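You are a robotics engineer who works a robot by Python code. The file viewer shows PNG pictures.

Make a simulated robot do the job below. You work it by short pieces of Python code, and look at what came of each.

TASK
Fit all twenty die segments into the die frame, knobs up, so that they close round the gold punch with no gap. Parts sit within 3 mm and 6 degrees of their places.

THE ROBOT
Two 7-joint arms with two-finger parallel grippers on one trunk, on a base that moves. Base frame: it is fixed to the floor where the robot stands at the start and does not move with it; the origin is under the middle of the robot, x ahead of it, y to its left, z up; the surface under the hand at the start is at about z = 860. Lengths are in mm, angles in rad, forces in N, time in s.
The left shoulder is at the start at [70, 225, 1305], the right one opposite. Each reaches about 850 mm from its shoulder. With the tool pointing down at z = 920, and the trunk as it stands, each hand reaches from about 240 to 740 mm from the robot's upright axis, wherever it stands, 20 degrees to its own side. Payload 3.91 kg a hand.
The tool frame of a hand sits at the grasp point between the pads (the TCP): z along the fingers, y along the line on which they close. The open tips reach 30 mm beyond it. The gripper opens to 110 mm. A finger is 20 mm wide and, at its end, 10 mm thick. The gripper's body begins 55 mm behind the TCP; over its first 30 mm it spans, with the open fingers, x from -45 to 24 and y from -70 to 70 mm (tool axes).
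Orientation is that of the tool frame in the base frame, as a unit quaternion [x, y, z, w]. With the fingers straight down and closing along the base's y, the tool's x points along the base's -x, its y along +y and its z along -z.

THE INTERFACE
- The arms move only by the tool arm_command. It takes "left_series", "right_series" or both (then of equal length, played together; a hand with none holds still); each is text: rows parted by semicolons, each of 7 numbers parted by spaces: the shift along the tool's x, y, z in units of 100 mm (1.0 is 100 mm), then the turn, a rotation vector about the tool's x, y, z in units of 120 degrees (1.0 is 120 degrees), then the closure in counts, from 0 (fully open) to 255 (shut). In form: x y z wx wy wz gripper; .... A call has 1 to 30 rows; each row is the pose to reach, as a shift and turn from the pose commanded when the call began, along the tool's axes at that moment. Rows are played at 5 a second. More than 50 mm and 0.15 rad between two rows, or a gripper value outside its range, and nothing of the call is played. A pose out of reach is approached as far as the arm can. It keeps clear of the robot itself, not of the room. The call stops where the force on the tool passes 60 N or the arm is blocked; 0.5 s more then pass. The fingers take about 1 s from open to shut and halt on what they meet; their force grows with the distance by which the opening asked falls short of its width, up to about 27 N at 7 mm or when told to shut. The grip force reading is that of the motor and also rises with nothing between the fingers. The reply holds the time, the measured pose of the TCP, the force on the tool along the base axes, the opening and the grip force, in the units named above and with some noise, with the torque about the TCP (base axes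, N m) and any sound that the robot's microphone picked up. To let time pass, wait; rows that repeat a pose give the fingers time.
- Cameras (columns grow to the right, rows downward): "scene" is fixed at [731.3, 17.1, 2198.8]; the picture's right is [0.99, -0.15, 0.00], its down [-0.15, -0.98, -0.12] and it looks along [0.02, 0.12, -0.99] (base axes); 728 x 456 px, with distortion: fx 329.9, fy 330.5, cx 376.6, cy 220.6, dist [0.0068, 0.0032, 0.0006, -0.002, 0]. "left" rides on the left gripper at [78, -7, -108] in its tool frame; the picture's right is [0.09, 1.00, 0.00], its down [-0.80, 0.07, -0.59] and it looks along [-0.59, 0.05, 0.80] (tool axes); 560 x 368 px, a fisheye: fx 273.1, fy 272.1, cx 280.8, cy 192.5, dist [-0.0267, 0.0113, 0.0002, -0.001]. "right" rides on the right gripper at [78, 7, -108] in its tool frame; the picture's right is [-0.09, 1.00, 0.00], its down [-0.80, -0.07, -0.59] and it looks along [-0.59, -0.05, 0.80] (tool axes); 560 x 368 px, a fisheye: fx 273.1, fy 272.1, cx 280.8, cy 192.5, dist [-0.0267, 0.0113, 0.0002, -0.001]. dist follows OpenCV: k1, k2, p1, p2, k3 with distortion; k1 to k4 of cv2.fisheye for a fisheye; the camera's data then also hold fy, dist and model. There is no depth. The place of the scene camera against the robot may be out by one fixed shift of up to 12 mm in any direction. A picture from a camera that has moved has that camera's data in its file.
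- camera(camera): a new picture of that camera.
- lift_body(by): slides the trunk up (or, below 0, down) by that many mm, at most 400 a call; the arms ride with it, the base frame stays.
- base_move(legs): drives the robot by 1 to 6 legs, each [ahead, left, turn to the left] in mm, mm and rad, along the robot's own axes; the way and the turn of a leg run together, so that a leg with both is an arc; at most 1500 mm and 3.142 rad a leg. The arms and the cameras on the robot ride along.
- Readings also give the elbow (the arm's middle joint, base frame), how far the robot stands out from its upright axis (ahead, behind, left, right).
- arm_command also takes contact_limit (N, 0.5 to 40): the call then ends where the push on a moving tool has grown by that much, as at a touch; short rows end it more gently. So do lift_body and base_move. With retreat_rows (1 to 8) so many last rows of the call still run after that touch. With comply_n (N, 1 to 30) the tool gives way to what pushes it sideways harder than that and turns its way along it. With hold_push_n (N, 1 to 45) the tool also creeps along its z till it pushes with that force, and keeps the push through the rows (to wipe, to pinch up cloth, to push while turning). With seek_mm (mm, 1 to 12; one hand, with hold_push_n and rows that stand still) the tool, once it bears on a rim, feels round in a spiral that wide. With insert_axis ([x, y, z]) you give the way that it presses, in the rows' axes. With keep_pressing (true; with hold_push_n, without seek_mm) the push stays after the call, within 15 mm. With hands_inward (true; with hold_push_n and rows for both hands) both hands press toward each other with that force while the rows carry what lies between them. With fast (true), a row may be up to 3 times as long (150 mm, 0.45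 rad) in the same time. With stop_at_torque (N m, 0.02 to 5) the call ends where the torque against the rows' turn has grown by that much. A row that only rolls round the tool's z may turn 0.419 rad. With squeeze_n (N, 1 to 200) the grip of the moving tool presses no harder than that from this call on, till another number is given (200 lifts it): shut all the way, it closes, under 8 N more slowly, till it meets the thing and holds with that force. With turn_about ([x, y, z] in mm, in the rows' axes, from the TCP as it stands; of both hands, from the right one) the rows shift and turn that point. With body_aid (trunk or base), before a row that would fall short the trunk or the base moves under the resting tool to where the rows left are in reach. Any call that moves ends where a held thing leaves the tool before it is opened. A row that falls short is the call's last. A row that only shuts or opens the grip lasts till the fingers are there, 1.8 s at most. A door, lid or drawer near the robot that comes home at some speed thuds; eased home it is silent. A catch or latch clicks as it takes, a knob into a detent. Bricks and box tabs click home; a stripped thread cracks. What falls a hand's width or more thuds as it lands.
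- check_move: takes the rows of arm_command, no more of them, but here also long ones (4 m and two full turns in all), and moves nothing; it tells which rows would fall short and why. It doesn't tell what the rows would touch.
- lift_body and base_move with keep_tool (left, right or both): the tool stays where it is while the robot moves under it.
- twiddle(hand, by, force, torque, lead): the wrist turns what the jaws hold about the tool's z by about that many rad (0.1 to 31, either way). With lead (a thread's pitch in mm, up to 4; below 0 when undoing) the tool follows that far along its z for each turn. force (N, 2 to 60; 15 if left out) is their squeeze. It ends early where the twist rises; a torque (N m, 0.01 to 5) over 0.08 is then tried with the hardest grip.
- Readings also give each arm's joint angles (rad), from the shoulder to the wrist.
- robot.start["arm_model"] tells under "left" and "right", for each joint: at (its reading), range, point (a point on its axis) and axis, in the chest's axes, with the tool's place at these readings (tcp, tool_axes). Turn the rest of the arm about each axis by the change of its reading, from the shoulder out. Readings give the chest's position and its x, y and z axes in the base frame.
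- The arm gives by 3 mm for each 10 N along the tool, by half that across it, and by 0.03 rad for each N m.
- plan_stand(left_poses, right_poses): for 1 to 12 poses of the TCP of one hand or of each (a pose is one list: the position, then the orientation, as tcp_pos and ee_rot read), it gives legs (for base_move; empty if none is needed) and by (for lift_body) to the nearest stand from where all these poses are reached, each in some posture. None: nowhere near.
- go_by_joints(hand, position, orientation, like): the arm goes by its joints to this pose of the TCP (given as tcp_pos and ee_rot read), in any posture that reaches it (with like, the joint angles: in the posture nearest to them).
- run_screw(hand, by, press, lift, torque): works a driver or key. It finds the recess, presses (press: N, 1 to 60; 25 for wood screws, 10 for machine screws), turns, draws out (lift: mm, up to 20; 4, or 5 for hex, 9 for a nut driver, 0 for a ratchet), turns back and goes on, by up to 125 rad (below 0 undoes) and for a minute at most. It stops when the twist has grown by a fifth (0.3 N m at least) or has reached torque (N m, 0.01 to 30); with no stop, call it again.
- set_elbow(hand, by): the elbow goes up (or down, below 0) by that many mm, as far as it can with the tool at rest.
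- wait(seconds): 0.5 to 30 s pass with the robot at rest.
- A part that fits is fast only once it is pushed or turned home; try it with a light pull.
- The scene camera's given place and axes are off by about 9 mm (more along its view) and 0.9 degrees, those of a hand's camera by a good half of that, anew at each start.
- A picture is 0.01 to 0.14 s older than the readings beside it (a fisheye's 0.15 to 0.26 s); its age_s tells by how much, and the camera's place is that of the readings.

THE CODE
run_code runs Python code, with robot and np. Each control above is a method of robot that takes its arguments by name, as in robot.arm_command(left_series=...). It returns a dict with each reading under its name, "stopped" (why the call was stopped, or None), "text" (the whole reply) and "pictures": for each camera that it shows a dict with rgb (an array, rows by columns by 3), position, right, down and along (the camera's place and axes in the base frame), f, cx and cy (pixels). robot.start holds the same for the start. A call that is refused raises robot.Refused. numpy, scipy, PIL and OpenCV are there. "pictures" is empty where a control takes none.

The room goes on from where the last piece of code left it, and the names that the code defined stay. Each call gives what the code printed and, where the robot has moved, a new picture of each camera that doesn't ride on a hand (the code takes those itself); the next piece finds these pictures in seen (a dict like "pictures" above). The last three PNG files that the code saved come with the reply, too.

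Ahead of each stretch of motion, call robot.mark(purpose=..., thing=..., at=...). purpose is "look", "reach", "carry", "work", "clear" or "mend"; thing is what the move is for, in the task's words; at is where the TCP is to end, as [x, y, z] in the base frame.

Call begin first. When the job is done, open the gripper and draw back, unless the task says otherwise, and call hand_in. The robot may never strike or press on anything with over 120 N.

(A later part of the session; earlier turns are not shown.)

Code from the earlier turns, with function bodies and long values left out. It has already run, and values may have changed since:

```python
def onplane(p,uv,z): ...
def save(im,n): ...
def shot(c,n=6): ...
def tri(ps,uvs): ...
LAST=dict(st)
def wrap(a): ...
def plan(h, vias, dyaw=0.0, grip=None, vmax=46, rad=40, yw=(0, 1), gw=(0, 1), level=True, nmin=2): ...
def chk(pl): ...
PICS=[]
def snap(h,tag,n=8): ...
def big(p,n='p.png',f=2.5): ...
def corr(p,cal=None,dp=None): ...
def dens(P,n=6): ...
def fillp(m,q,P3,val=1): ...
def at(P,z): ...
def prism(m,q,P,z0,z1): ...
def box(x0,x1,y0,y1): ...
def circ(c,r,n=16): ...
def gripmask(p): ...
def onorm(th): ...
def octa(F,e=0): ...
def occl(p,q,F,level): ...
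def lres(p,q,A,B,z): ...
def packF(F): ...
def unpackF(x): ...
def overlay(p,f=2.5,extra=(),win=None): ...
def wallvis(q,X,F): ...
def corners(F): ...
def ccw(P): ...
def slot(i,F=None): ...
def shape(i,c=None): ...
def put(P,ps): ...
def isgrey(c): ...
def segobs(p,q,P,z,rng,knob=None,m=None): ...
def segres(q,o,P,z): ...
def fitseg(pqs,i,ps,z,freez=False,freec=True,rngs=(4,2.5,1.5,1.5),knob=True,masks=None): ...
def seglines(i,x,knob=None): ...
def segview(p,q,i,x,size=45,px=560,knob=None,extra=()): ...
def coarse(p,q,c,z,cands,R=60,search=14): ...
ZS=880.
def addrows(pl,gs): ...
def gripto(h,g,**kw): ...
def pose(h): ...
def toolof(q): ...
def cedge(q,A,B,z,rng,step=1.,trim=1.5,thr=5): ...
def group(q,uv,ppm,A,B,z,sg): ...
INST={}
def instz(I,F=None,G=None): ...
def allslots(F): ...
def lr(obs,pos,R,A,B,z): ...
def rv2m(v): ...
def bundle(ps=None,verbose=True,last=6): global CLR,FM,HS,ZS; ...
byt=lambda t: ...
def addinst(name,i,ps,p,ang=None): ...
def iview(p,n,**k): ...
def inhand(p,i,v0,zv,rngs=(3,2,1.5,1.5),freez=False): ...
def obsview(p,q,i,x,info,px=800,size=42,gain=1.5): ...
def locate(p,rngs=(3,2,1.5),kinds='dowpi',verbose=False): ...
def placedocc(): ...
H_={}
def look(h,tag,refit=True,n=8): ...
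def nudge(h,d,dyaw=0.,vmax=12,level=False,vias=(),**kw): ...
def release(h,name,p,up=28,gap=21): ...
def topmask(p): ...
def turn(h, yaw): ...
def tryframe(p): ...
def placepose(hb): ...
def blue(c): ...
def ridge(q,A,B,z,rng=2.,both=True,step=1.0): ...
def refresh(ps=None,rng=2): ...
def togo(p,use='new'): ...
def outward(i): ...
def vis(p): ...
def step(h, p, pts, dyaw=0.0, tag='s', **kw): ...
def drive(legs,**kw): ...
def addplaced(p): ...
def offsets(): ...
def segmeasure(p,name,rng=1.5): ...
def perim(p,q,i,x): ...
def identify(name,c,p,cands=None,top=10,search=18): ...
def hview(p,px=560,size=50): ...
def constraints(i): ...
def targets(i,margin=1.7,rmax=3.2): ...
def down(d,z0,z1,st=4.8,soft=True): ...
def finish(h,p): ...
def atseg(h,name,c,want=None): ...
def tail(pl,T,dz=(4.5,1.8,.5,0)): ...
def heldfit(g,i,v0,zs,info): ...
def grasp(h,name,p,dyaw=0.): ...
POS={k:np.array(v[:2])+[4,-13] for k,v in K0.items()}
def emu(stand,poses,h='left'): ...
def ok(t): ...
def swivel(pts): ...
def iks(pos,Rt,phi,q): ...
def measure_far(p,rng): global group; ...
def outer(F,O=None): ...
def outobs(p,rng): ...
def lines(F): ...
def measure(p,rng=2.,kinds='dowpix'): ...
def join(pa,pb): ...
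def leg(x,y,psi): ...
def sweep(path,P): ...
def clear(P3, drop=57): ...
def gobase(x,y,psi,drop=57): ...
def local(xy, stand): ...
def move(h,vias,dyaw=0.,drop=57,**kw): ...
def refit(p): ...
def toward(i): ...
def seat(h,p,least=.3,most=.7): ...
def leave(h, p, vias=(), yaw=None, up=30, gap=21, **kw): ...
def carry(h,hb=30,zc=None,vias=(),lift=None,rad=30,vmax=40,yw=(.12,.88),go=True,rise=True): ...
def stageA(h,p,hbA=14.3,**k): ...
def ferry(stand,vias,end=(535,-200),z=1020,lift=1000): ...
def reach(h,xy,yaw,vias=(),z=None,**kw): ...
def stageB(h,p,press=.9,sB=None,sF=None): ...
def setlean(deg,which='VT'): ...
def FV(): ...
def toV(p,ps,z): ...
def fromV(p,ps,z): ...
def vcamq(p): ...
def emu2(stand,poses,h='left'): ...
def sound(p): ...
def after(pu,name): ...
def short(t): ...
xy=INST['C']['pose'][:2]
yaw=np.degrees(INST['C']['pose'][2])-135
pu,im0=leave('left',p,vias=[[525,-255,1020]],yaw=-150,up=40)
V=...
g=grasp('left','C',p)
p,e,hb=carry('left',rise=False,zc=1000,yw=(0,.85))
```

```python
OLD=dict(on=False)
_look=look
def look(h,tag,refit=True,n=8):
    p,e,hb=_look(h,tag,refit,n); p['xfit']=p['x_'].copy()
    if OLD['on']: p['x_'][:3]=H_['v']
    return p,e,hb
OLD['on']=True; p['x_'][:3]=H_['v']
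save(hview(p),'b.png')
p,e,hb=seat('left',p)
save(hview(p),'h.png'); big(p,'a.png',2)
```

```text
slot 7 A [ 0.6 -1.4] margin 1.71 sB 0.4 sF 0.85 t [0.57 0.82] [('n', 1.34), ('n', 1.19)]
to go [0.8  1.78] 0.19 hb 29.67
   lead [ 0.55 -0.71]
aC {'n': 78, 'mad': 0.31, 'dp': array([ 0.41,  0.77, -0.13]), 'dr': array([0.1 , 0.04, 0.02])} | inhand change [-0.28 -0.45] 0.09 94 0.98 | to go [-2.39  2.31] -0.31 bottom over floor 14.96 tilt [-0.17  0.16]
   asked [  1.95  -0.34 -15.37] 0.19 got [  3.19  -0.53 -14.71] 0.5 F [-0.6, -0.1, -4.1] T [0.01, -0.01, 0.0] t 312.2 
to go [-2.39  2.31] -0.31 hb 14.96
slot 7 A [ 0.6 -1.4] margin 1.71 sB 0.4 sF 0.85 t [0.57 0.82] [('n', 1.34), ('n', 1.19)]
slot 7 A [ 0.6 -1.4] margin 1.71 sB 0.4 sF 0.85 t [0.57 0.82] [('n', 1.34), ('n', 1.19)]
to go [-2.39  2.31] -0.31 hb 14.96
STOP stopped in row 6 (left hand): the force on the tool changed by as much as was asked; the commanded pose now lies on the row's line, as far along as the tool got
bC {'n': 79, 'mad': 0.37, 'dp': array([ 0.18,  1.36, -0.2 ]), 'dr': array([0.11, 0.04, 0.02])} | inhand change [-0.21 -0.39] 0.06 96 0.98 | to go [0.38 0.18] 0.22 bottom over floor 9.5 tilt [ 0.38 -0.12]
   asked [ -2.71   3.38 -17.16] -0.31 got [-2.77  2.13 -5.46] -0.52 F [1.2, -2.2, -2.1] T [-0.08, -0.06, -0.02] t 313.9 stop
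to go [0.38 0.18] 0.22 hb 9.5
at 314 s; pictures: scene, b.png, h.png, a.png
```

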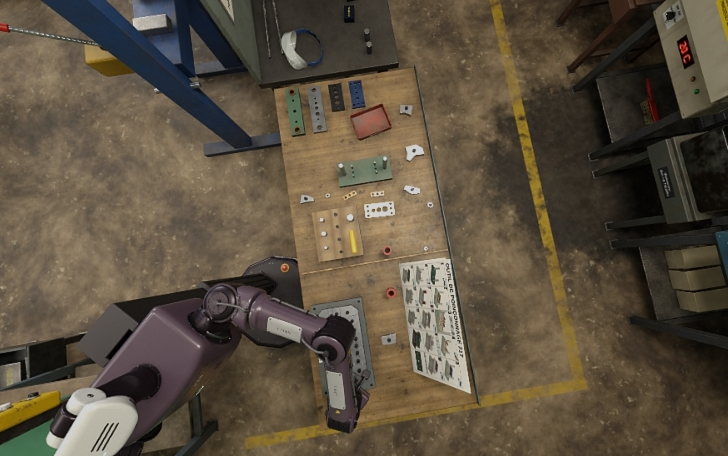

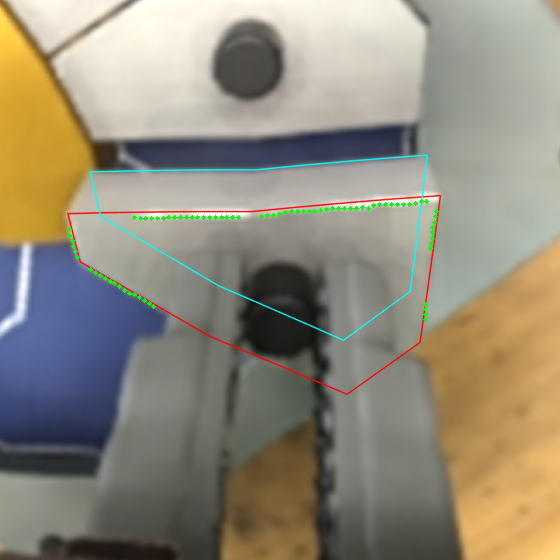

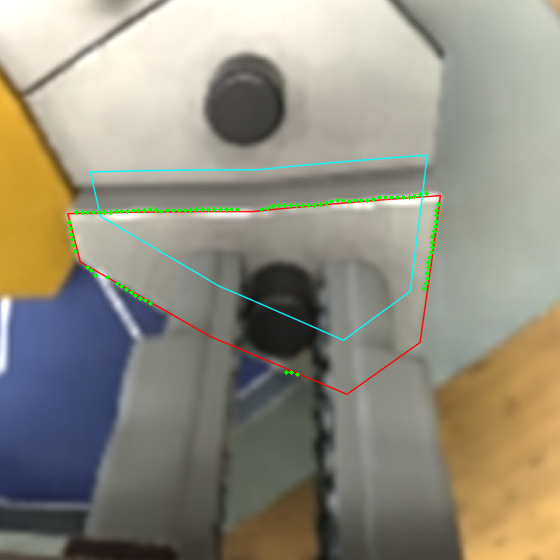

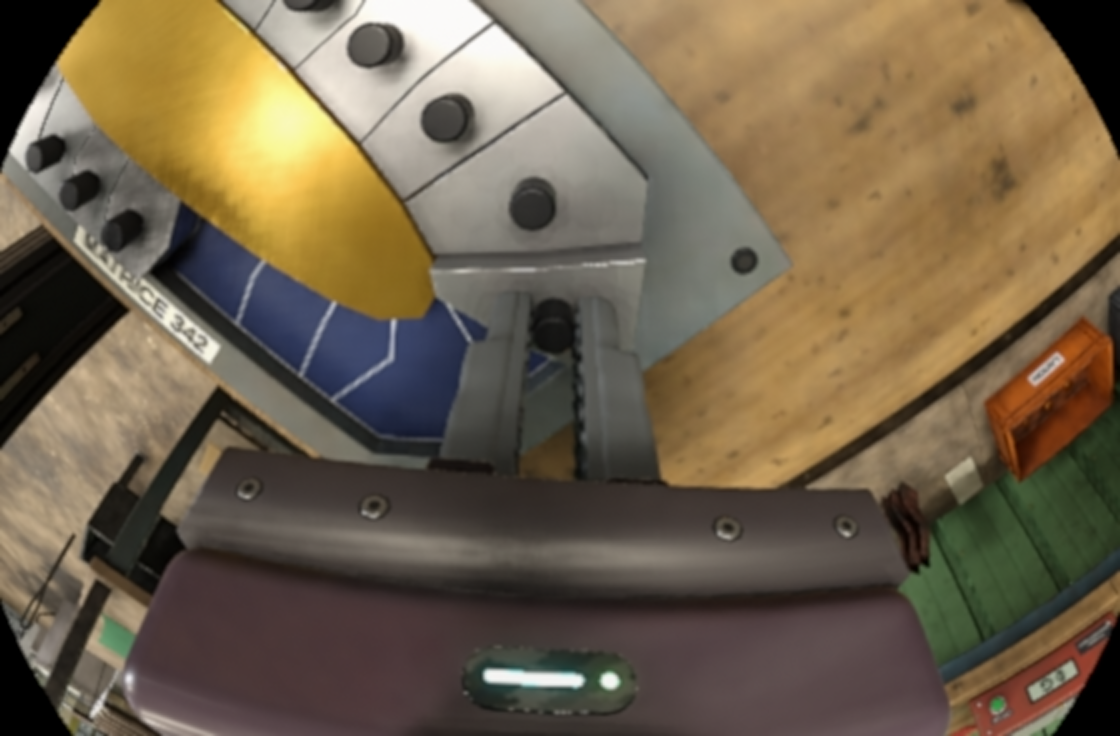

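```python
print(LAST['text'][:600])
d=np.array([.55,1.15])
p,r=step('left',p,[[*(d*.8),.9],[*d,.6],[*d,-2],[*d,-5.5],[*d,-9],[*d,-11],[*d,-11.8]],np.radians(.15),tag='c',contact_limit=7)
e,hb=togo(p); save(hview(p),'h.png'); big(p,'a.png',2)
```

```text
time: 313.9
left_tcp_pos: [589.5, -424.7, 936.5]
left_ee_rot: [0.929, 0.37, 0.003, 0.004]
left_ft_force: [1.2, -2.2, -2.1]
left_wrist_torque: [-0.08, -0.06, -0.02]
left_finger_gap: 12.2
left_gripper_force: 26.4
left_joint angles: [1.742, 0.396, -2.192, 1.475, -1.028, 0.194, 1.07]
left_elbow: [596.7, -167.9, 1343.8]
right_tcp_pos: [97.4, -633.2, 1018.0]
right_ee_rot: [-0.377, 0.926, 0.0, -0.002]
right_ft_force: [-0.2, 0.0, 0.6]
right_wrist_torque: [-0.02, -0.04, -0.01]
right_finger_gap: 21.5
right_gripper_force: 0.1
right_joint angles: [2.436, 1.527, -2.538, 2.234, -1.471, -0.042, 0.691]
right_
cC {'n': 85, 'mad': 0.37, 'dp': array([-1.39,  0.55, -0.58]), 'dr': array([ 0.08,  0.1 , -0.04])} | inhand change [ 0.01 -0.25] 0.07 98 0.94 | to go [-0.36 -0.82] 0.25 bottom over floor 0.09 tilt [ 0.04 -0.09]
   asked [  0.55   1.15 -11.8 ] 0.15 got [ 0.74  1.   -9.42] -0.03 F [3.4, -2.8, 2.7] T [0.04, -0.07, -0.04] t 315.5 
to go [-0.36 -0.82] 0.25 hb 0.09
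at 316 s; pictures: scene, h.png, a.png
```

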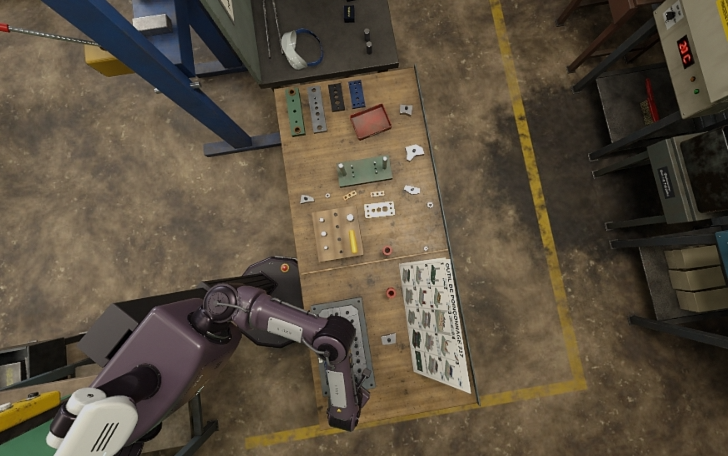

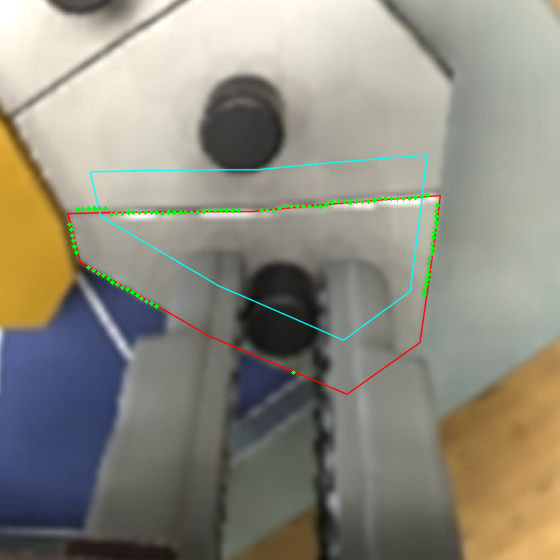

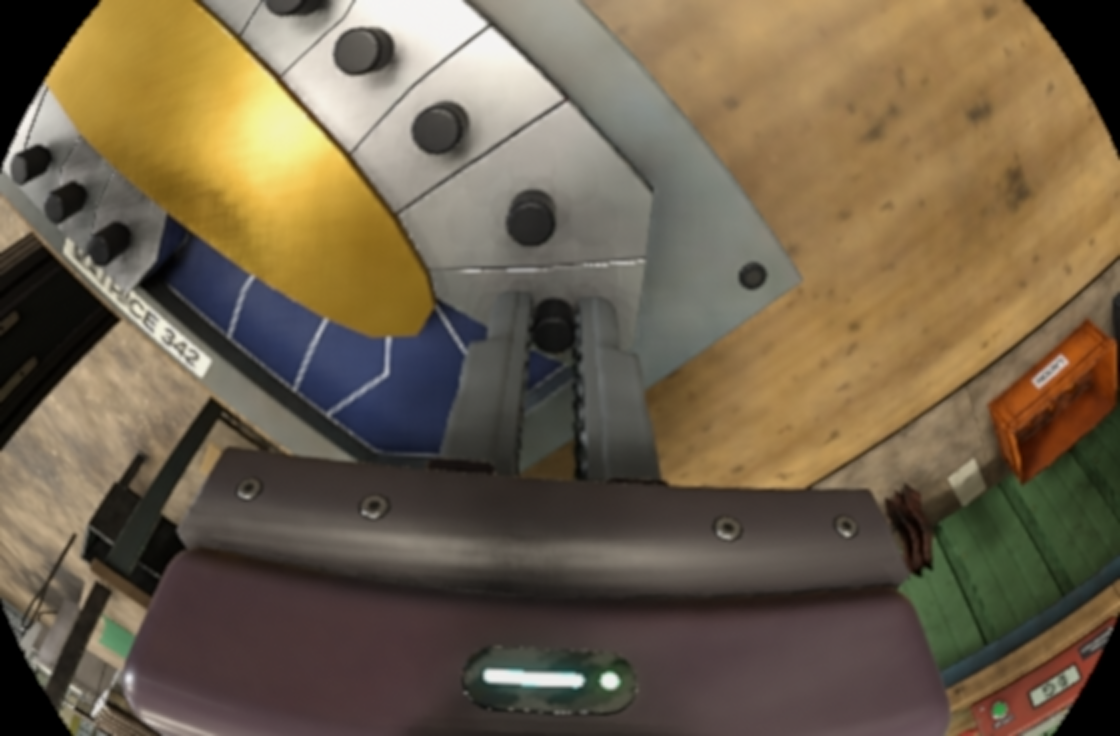

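```python
OLD['on']=False
LI=(125,-45,8)
xy=INST['I']['pose'][:2]; yaw=np.degrees(INST['I']['pose'][2])-168
print(emu(LI+(0,),[(*xy,1000,-190),(*xy,958,yaw-360),(*xy,914,yaw-360)]))
pu,im0=leave('left',p,vias=[[548,-310,1018]],yaw=-230,up=40)
save(im0,'b.png')
robot.mark(purpose='reach',thing='die segment',at=[float(xy[0]),float(xy[1]),float(ZS+36)])
gobase(*LI,drop=32)
reach('left',xy,yaw,vias=[[xy[0],xy[1]-4,1005]],rad=40)
p,im=atseg('left','I',xy,8); big(p,'a.png',2)
```

```text
every row is in reach
released C {'n': 102, 'mad': 0.38, 'dp': array([ 2.18, -1.77, -0.66]), 'dr': array([0.11, 0.16, 0.67])} held at [0.36 0.82] now [-0.18  0.57] -0.94 41 0.88 gap 21.2 None
leg [-24.02 100.96   0.93] max base x 133 hand clear (83, (np.float64(660.0), np.float64(38.0))) hand ends [511. 203.]
base [130.1, -48.6, 0.137] t 322.9 None [519.0, 265.0, 494.0, 595.0] [512.8, 199.0, 1016.7] [507.0, -356.3, 1017.1]
rows 17 clear (104, (np.float64(540.0), np.float64(80.0))) every row is in reach
t=327.4 left pos=[489.17361972 294.24975945 957.02760484] yaw=85.4 tilt=[0.1  0.02] gap=33.6 gf=0.0 F=[1.0, 1.0, 0.9] q=[1.861, 1.073, -2.218, 2.004, -1.154, -0.037, -2.485] elbow=[282.8, 460.9, 1334.9] stopped=None
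I [(0.99, 8, 253, 834, 0.16), (0.43, 11, 349, 358, 0.33), (0.35, 12, 157, 352, 0.25), (0.34, 9, 358, -495, 0.22), (0.33, 10, 170, 509, 0.53)] [490.3 292. ]
at 327 s; pictures: scene, b.png, q.png, a.png
```

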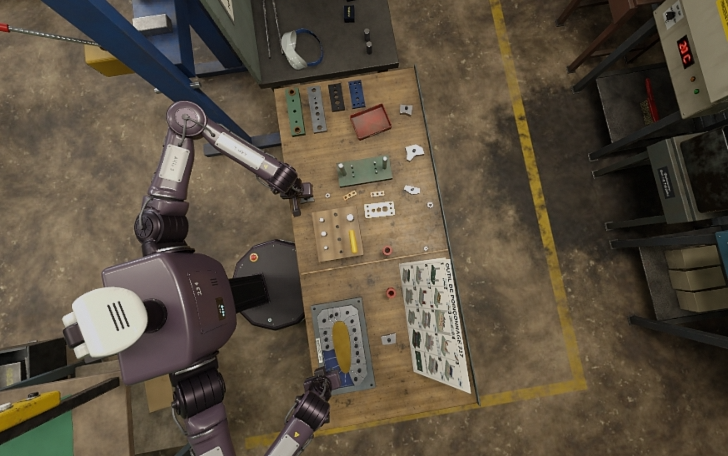

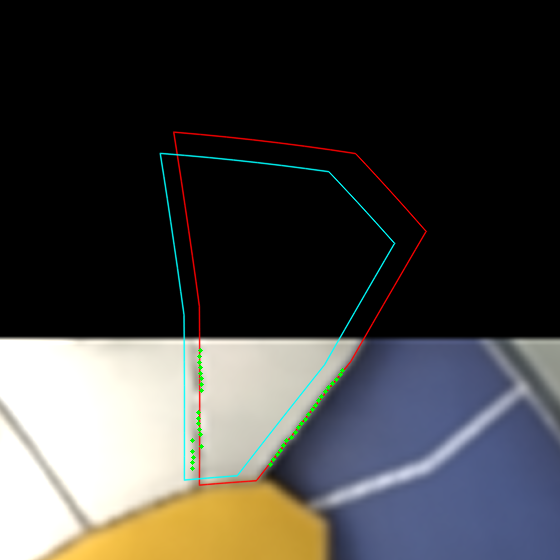

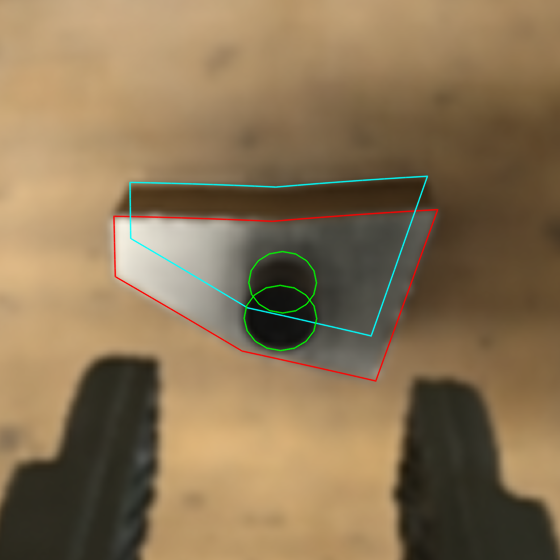

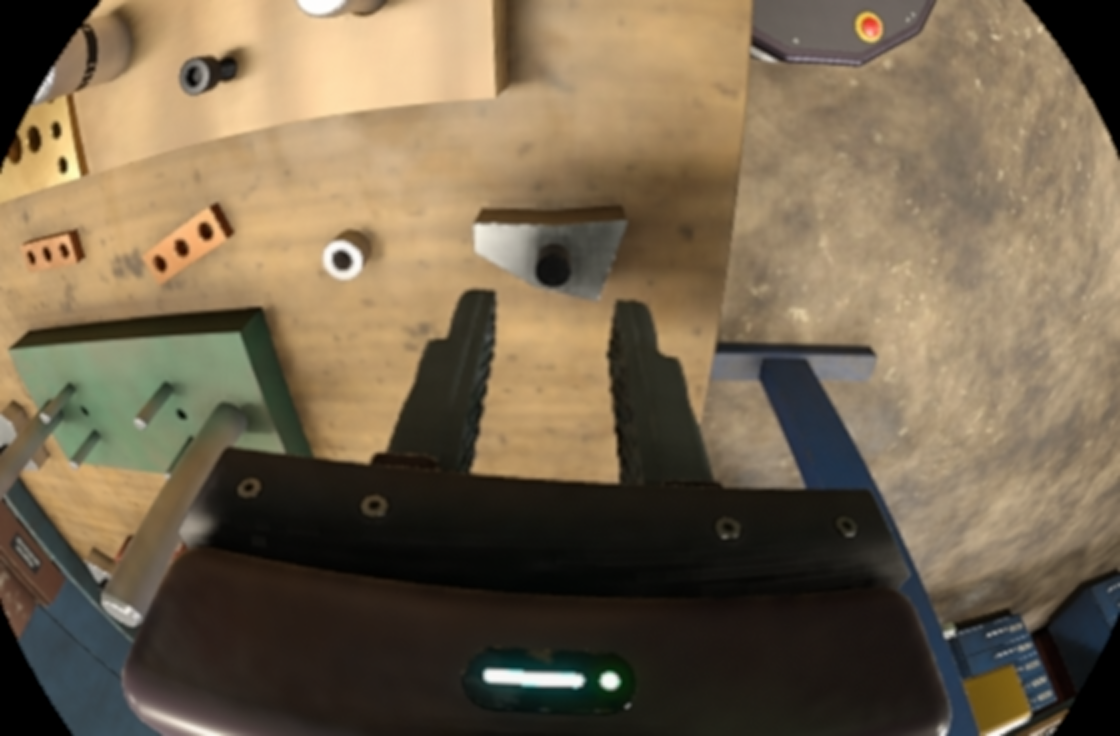

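```python
after(pu,'C')
pr=snap('right','over'); pr['sig']=np.r_[3,3,3,.006,.006,.006]; pr['occ']=placedocc(); print(locate(pr,(6,4,3,2,1.5)))
addplaced(pr); print({k:len(v) if not isinstance(v,dict) else v.keys() for k,v in pr.get('sobs',{}).items()})
bundle(verbose=False); offsets(); big(pr,'a.png',2.5)
```

```text
{'n': 47, 'mad': 0.45, 'dp': array([ 0.05, -0.74,  0.71]), 'dr': array([ 0.11,  0.  , -0.  ])}
{'fJ': 3, 'fH': 3, 'fC': 3}
{0: (-0.1, -0.7, 0.1), 19: (-0.2, -0.3, 0.5), 18: (0.8, -0.4, 0.5), 15: (0.1, -0.5, 0.4), 14: (0.7, -0.3, -0.2), 1: (-0.4, -0.2, 0.5), 17: (0.5, -0.0, -0.4), 16: (0.2, -0.1, 0.0), 13: (0.0, 0.8, 0.1), 2: (-0.4, -0.9, 0.3), 3: (-0.2, 0.6, -0.3), 4: (-0.4, -0.2, -0.1), 5: (-0.1, 1.2, 0.3), 6: (-0.2, 0.8, 0.9), 7: (0.1, 0.7, -0.5)}
at 327 s; pictures: a.png
```

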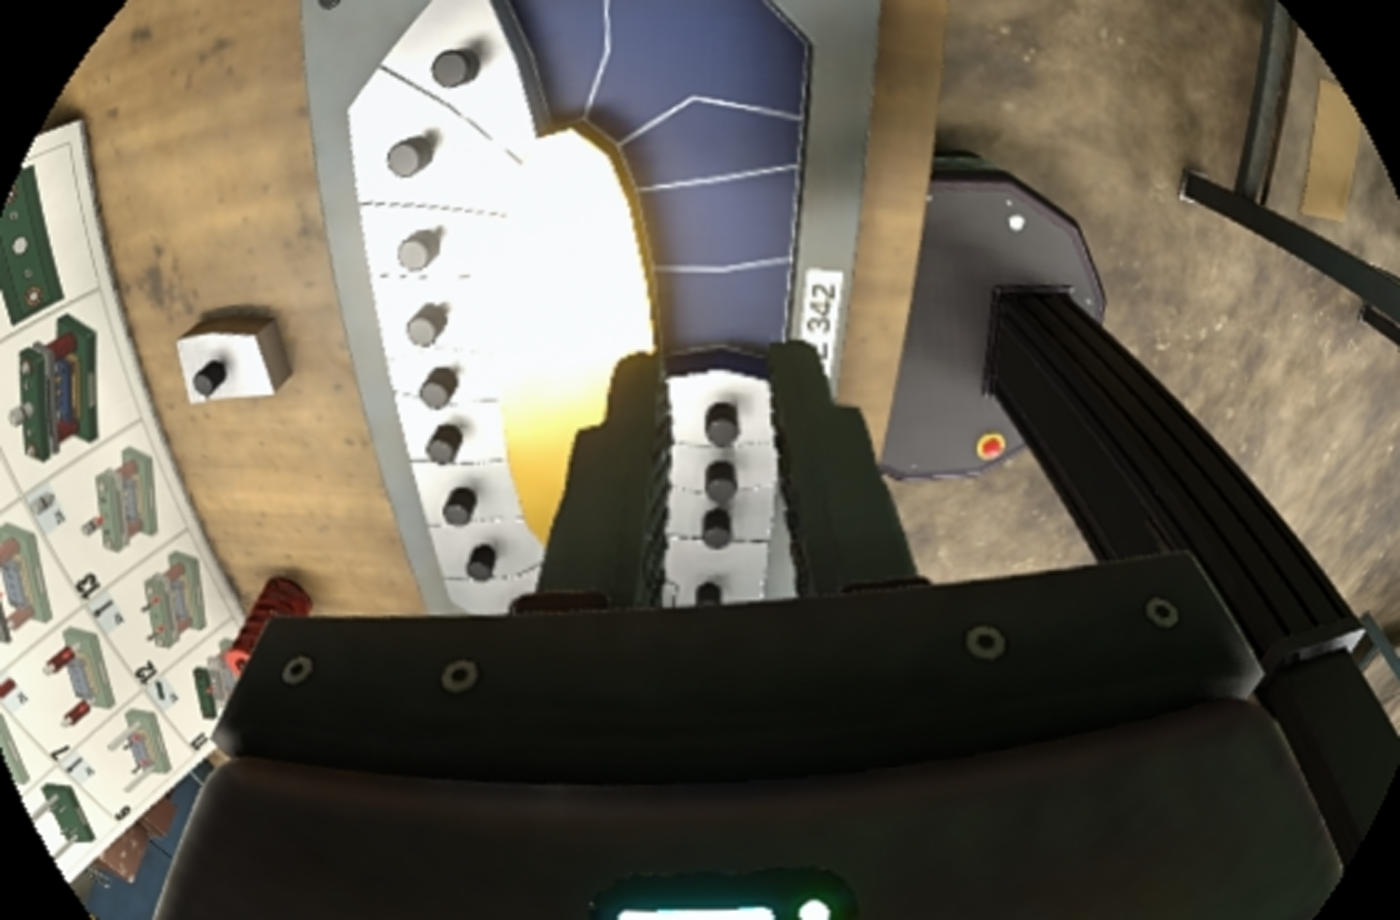

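```python
for k in('fJ','fH'): pr['sobs'].pop(k)
bundle(verbose=False); offsets()
g=grasp('left','I',p); save(hview(g),'a.png')
assert g['fi_']['inl']>.8 and g['fi_']['n']>35
T_,yaw=placepose(0); print(T_,yaw)
robot.mark(purpose='carry',thing='die segment',at=[float(v) for v in T_])
p0=pose('left')[0]; w=local((530,-310),(115,-130,-45))
move('left',[[p0[0],p0[1],1012],[w[0],w[1],1022]],np.radians(80),rad=35,yw=(.22,1))
gobase(115,-130,-45)
p,e,hb=carry('left',rise=False,zc=1000,yw=(0,.85))
save(hview(p),'b.png'); big(p,'c.png',2)
```

```text
{0: (-0.1, -0.7, 0.1), 19: (-0.2, -0.3, 0.5), 18: (0.8, -0.4, 0.5), 15: (0.1, -0.5, 0.4), 14: (0.7, -0.3, -0.2), 1: (-0.4, -0.2, 0.5), 17: (0.5, -0.0, -0.4), 16: (0.2, -0.1, 0.0), 13: (0.0, 0.8, 0.1), 2: (-0.4, -0.9, 0.3), 3: (-0.2, 0.6, -0.3), 4: (-0.4, -0.2, -0.1), 5: (-0.1, 1.2, 0.3), 6: (-0.2, 0.8, 0.9), 7: (0.1, 0.7, -0.5)}
t=329.4 left pos=[490.89683886 293.03305089 914.77168769] yaw=85.4 tilt=[ 0.01 -0.09] gap=12.0 gf=26.8 F=[-0.2, -0.1, 2.2] q=[1.705, 1.031, -2.19, 1.925, -1.07, -0.103, -2.519] elbow=[300.1, 459.4, 1315.4] stopped=None
held slot 8 None z: [-36.63 -36.2  -36.36 -34.8 ] -> -35.99 v [ 0.86 -0.02] 168.66 before [0.91 0.42] 168.32 79 0.89
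[ 562.46081254 -428.48646448  926.38981   ] -168.66463491643518
rows 14 clear (96, (np.float64(540.0), np.float64(80.0)))
t=332.8 left pos=[ 523.33074861  172.16749218 1022.8038897 ] yaw=165.3 tilt=[-0.29 -0.4 ] gap=12.0 gf=27.3 F=[0.0, -0.3, -2.6] q=[1.864, 0.731, -1.991, 2.011, -1.272, 0.105, -0.719] elbow=[366.1, 403.9, 1368.3] stopped=None
leg [ 11.97 -85.08  -0.92] max base x 134 hand clear (88, (np.float64(660.0), np.float64(38.0))) hand ends [ 528. -310.]
base [117.5, -123.3, -0.783] t 336.0 None [522.0, 265.0, 484.0, 595.0] [526.8, -309.4, 1023.6] [95.1, -614.4, 1017.2]
rows 17 clear (279, 'poster') every row is in reach
t=340.2 left pos=[ 563.42922465 -429.66778525  958.29294269] yaw=-168.8 tilt=[ 0.05 -0.16] gap=12.0 gf=27.7 F=[0.9, -0.2, -2.3] q=[1.653, 0.365, -1.988, 1.412, -1.194, 0.129, 0.464] elbow=[583.2, -155.3, 1323.1] stopped=None
hovI {'n': 82, 'mad': 0.28, 'dp': array([-1.23,  0.77, -1.68]), 'dr': array([ 0.02,  0.08, -0.02])} | inhand change [-0.37 -0.55] -0.12 62 0.94 | to go [0.45 0.42] 0.2 bottom over floor 30.33 tilt [-0.03 -0.14]
at 340 s; pictures: scene, a.png, b.png, c.png
```

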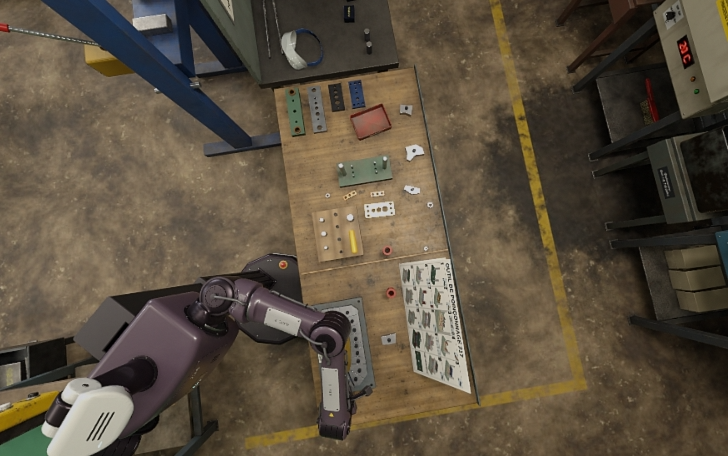

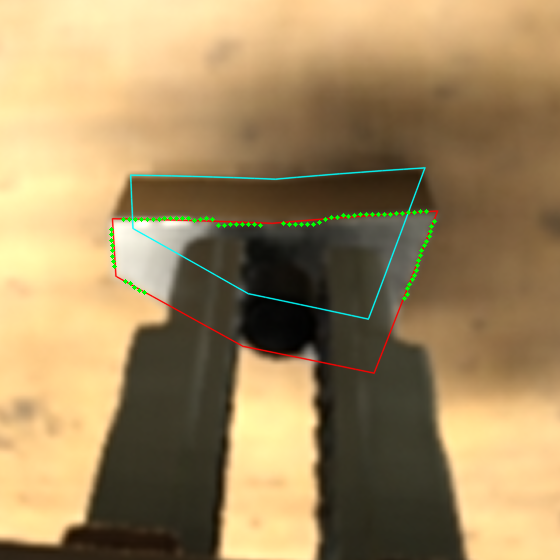

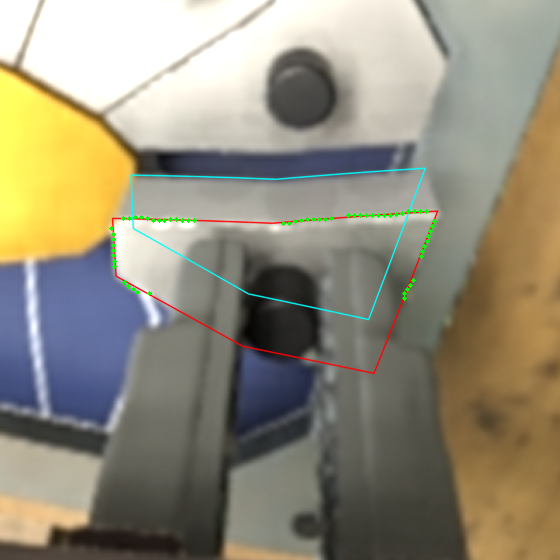

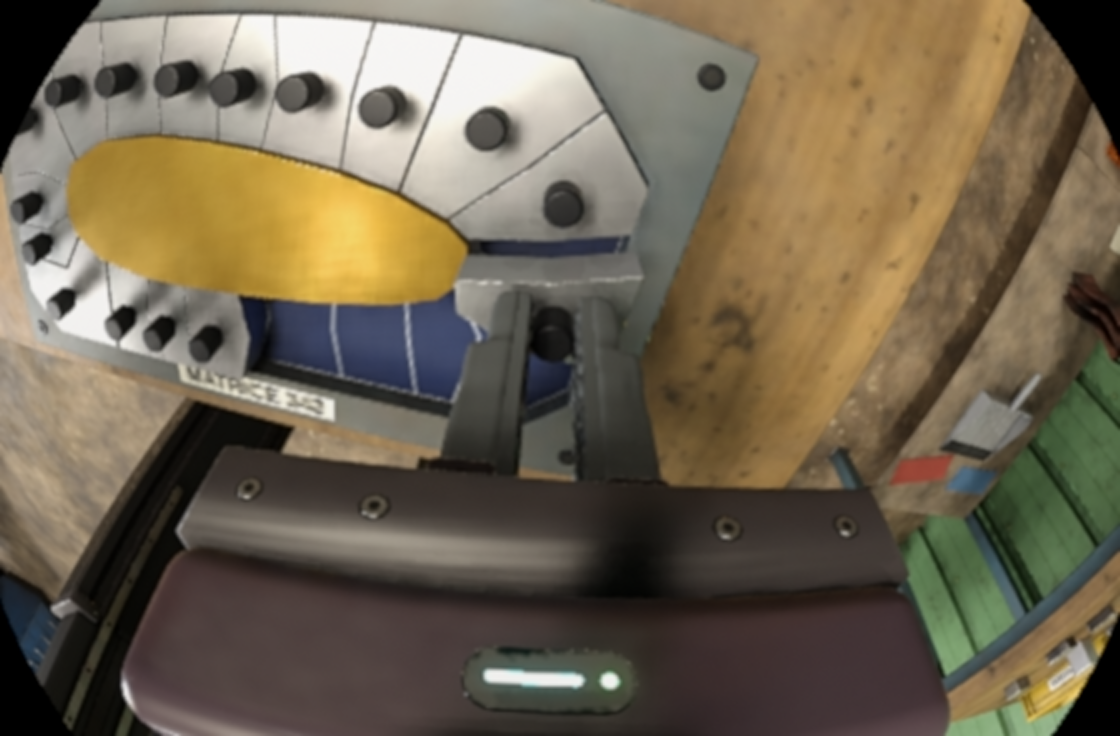

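```python
assert sound(p)
p,e,hb=seat('left',p,least=.4,most=.8)
save(hview(p),'h.png'); big(p,'a.png',2)
```

```text
slot 8 A [-0.3 -1.4] margin 1.71 sB 0.0 sF 0.85 t [0.97 0.24] [('n', 1.0), ('n', 1.14)]
to go [ 0.19 -0.19] 0.32 hb 30.33
   lead [ 0.26 -0.86]
aI {'n': 85, 'mad': 0.37, 'dp': array([-0.48,  1.54,  0.46]), 'dr': array([ 0.01,  0.08, -0.04])} | inhand change [-0.35 -0.46] -0.15 75 0.97 | to go [-0.08  2.48] -0.26 bottom over floor 15.36 tilt [0.01 0.01]
   asked [  0.15  -2.45 -16.03] 0.32 got [  0.53  -2.06 -14.97] 0.46 F [0.1, 0.8, -2.9] T [-0.01, 0.01, 0.04] t 341.5 
to go [-0.33  1.95] -0.11 hb 15.36
slot 8 A [-0.3 -1.4] margin 1.71 sB 0.0 sF 0.85 t [0.97 0.24] [('n', 1.0), ('n', 1.14)]
slot 8 A [-0.3 -1.4] margin 1.71 sB 0.0 sF 0.85 t [0.97 0.24] [('n', 1.0), ('n', 1.14)]
to go [-0.33  1.95] -0.11 hb 15.36
STOP stopped in row 8 (left hand): the force on the tool changed by as much as was asked; the commanded pose now lies on the row's line, as far along as the tool got
bI {'n': 76, 'mad': 0.38, 'dp': array([-0.63,  0.6 , -1.01]), 'dr': array([0.06, 0.03, 0.06])} | inhand change [ 0.39 -0.47] -0.47 65 0.85 | to go [-0.93  0.16] -0.26 bottom over floor 0.1 tilt [ 0.05 -0.16]
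   asked [  0.24   2.99 -17.56] 0.0 got [  0.85   2.32 -15.26] 0.0 F [-0.5, -1.1, -1.0] T [-0.04, 0.0, 0.0] t 343.8 stop
to go [-0.45 -0.22] 0.21 hb 0.1
at 344 s; pictures: scene, h.png, a.png
```

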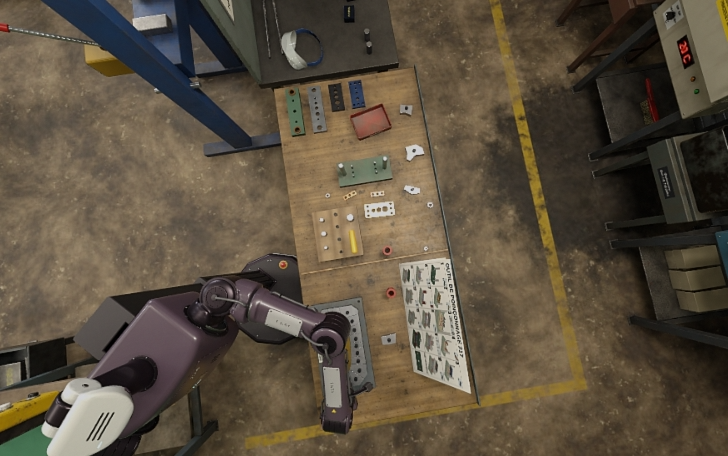

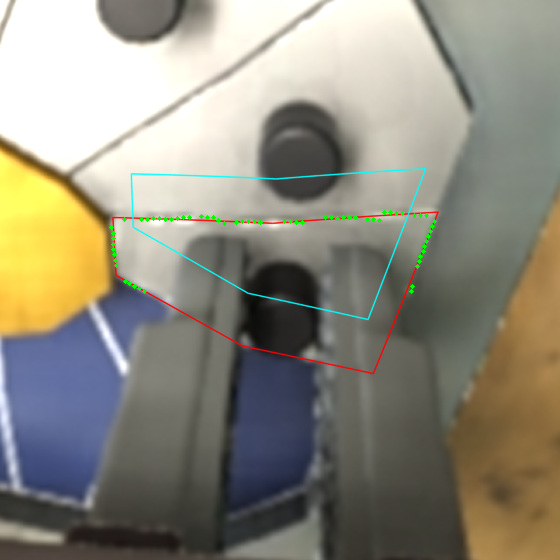

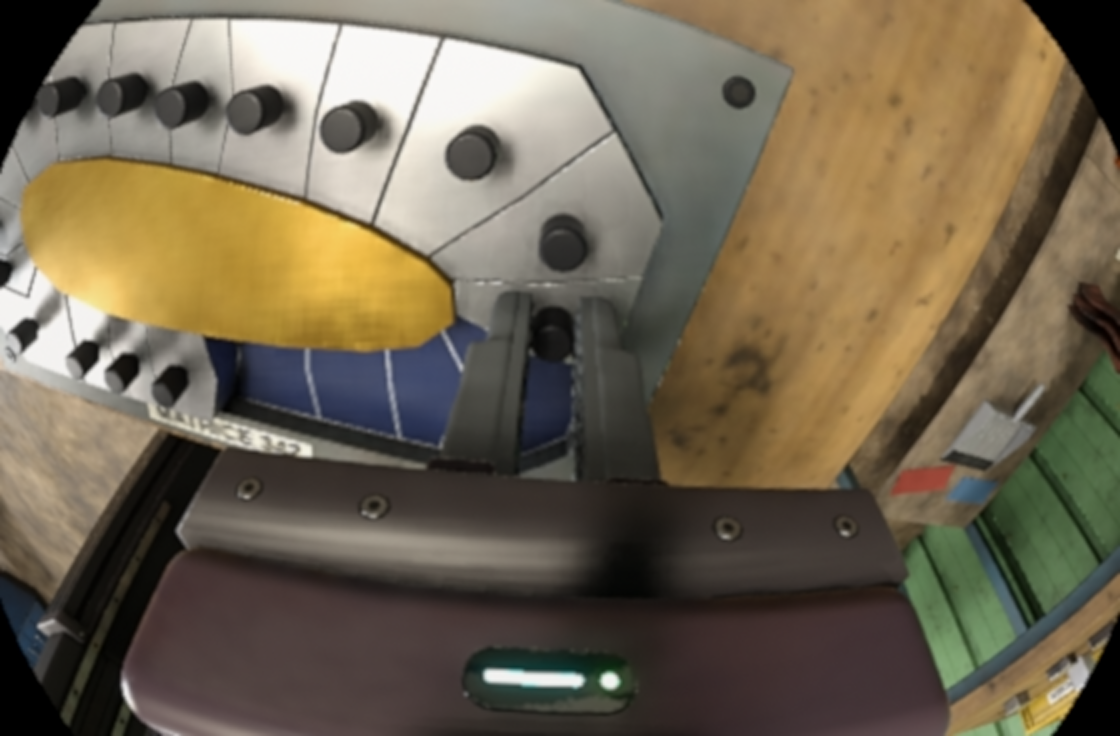

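```python
pI=[a for a in PICS if a.get('tag')=='preI'][-1]; sc=shot('scene',4)
print(tri([sc,corr(pI)],[np.array([110,66.]),np.array([995/2,700/2])]))
for z in(900,1000,1100,1200,1300): print(z,onplane(sc,np.array([[100,46.],[5,28],[110,66],[88,55],[135,72]]),z).round()[:,:2].tolist())
for st in[(149,530,-44),(143,520,-44.7),(158,518,-44.7),(143,540,-43.3),(149,545,-45),(143,555,-44.3),(158,533,-45.7)]:
    print(st,short(emu(st+(0,),[(565,st[1]-170,1020,-150),(620,420,1085,-140),(850,560,1070,-120),(955,612,990,-110),(959,612,958,-110),(959,612,914,-110),(955,612,1000,-110),(850,560,1095,-140),(620,400,1100,-200)])))
```

```text
(array([-225.54267633,  963.34902027,  915.14445832]), [0.7, 0.8])
900 [[-273.0, 1067.0], [-647.0, 1198.0], [-239.0, 973.0], [-324.0, 1034.0], [-140.0, 932.0]]
1000 [[-196.0, 986.0], [-541.0, 1107.0], [-164.0, 899.0], [-243.0, 955.0], [-73.0, 861.0]]
1100 [[-118.0, 905.0], [-435.0, 1016.0], [-89.0, 826.0], [-161.0, 877.0], [-6.0, 791.0]]
1200 [[-41.0, 824.0], [-329.0, 925.0], [-15.0, 752.0], [-80.0, 799.0], [61.0, 721.0]]
1300 [[36.0, 744.0], [-223.0, 834.0], [60.0, 678.0], [1.0, 721.0], [128.0, 650.0]]
(149, 530, -44) ok
(143, 520, -44.7) ok
(158, 518, -44.7) ok
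(143, 540, -43.3) row 5, 6 (row 5: joint 3 at its end (1 is at the shoulder); short by 11.0 mm and 0.0 rad; an
(149, 545, -45) ok
(143, 555, -44.3) row 6 (row 6: joint 3 at its end (1 is at the shoulder); short by 44.0 mm and 0.0 rad; anoth
(158, 533, -45.7) ok
at 344 s; pictures: scene
```

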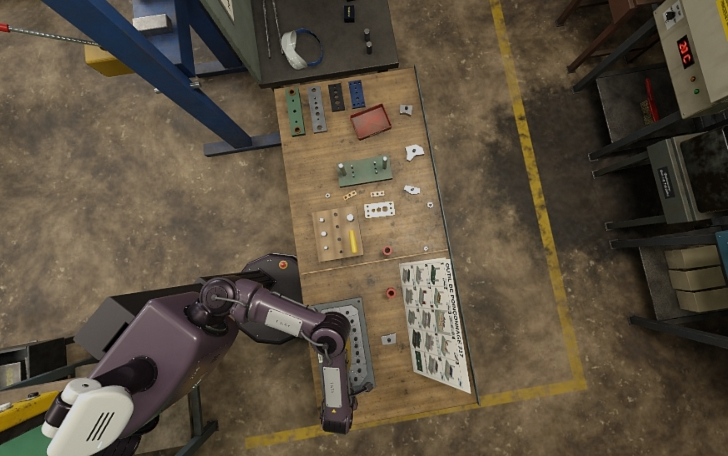

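```python
xy=INST['B']['pose'][:2]; yaw=np.degrees(INST['B']['pose'][2])-270
pu,im0=leave('left',p,vias=[[520,-310,1020]],yaw=-150,up=40)
save(im0,'b.png')
robot.mark(purpose='reach',thing='die segment',at=[float(xy[0]),float(xy[1]),float(ZS+36)])
gobase(149,532,-45.3,drop=32)
reach('left',xy,yaw,vias=[[565,448,1022],[xy[0]-22,xy[1]-9,1005]],rad=60)
p,im=atseg('left','B',xy,12); big(p,'a.png',2)
```

```text
released I {'n': 82, 'mad': 0.19, 'dp': array([ 1.19, -1.2 , -1.12]), 'dr': array([-0.07, -0.01, -0.21])} held at [ 0.93 -0.16] now [0.31 0.17] 1.03 74 0.91 gap 21.5 None
leg [-441.78  485.02   -0.01] max base x 149 hand clear (107, (np.float64(652.0), np.float64(372.0))) hand ends [549. 343.]
base [132.4, 523.0, -0.789] t 350.6 None [476.0, 265.0, 483.0, 594.0] [540.1, 341.6, 1018.4] [115.6, 35.9, 1017.6]
rows 17 clear (99, (np.float64(652.0), np.float64(372.0))) left hand would fall short: row 15, 16, 17 (row 15: joint 3 at its end (1 is at the shoulder); short by 7.0 mm and 0.017 rad; another posture of the arm reaches the last pose; with body_aid the robot looks for a place from which the rows are in reach)
Traceback (most recent call last):
  File "code107", line 6, in <module>
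    reach('left',xy,yaw,vias=[[565,448,1022],[xy[0]-22,xy[1]-9,1005]],rad=60)
    ~~~~~^^^^^^^^^^^^^^^^^^^^^^^^^^^^^^^^^^^^^^^^^^^^^^^^^^^^^^^^^^^^^^^^^^^^
  File "code62", line 8, in reach
    assert t=='every row is in reach' and c[0]>60
           ^^^^^^^^^^^^^^^^^^^^^^^^^^^^^^^^^^^^^^
AssertionError
at 351 s; pictures: scene, b.png
```

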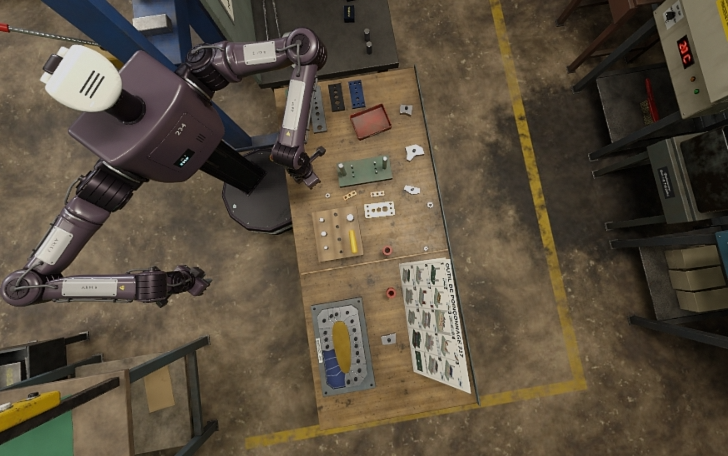

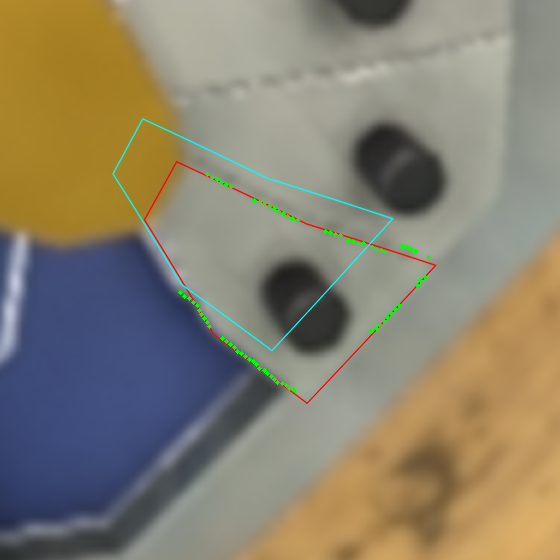

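```python
after(pu,'I')
gobase(154,524,-45.5,drop=32)
reach('left',xy,yaw,vias=[[575,450,1022],[xy[0]-22,xy[1]-9,1005]],rad=60)
p,im=atseg('left','B',xy,12); big(p,'a.png',2)
```

```text
leg [14.47 16.07 -0.01] max base x 154 hand clear (97, (np.float64(652.0), np.float64(372.0))) hand ends [561. 340.]
base [155.6, 524.7, -0.788] t 352.0 None [477.0, 265.0, 484.0, 593.0] [561.4, 340.6, 1018.3] [137.0, 35.3, 1017.3]
rows 17 clear (86, (np.float64(652.0), np.float64(372.0))) every row is in reach
t=356.4 left pos=[956.22742178 611.1038915  958.53628432] yaw=-109.7 tilt=[ 0.05 -0.12] gap=33.0 gf=0.0 F=[0.2, -0.7, 0.5] q=[1.546, 0.887, -2.232, 0.501, -1.18, 0.576, 0.182] elbow=[665.4, 646.6, 1293.9] stopped=None
B [(1.0, 12, 160, 1202, 0.18), (0.49, 12, 341, 1153, 0.24), (0.49, 11, 329, 1111, 0.25), (0.43, 11, 155, 1124, 0.52), (0.38, 10, 178, 862, 0.45)] [955.5 610.2]
at 356 s; pictures: scene, q.png, a.png
```

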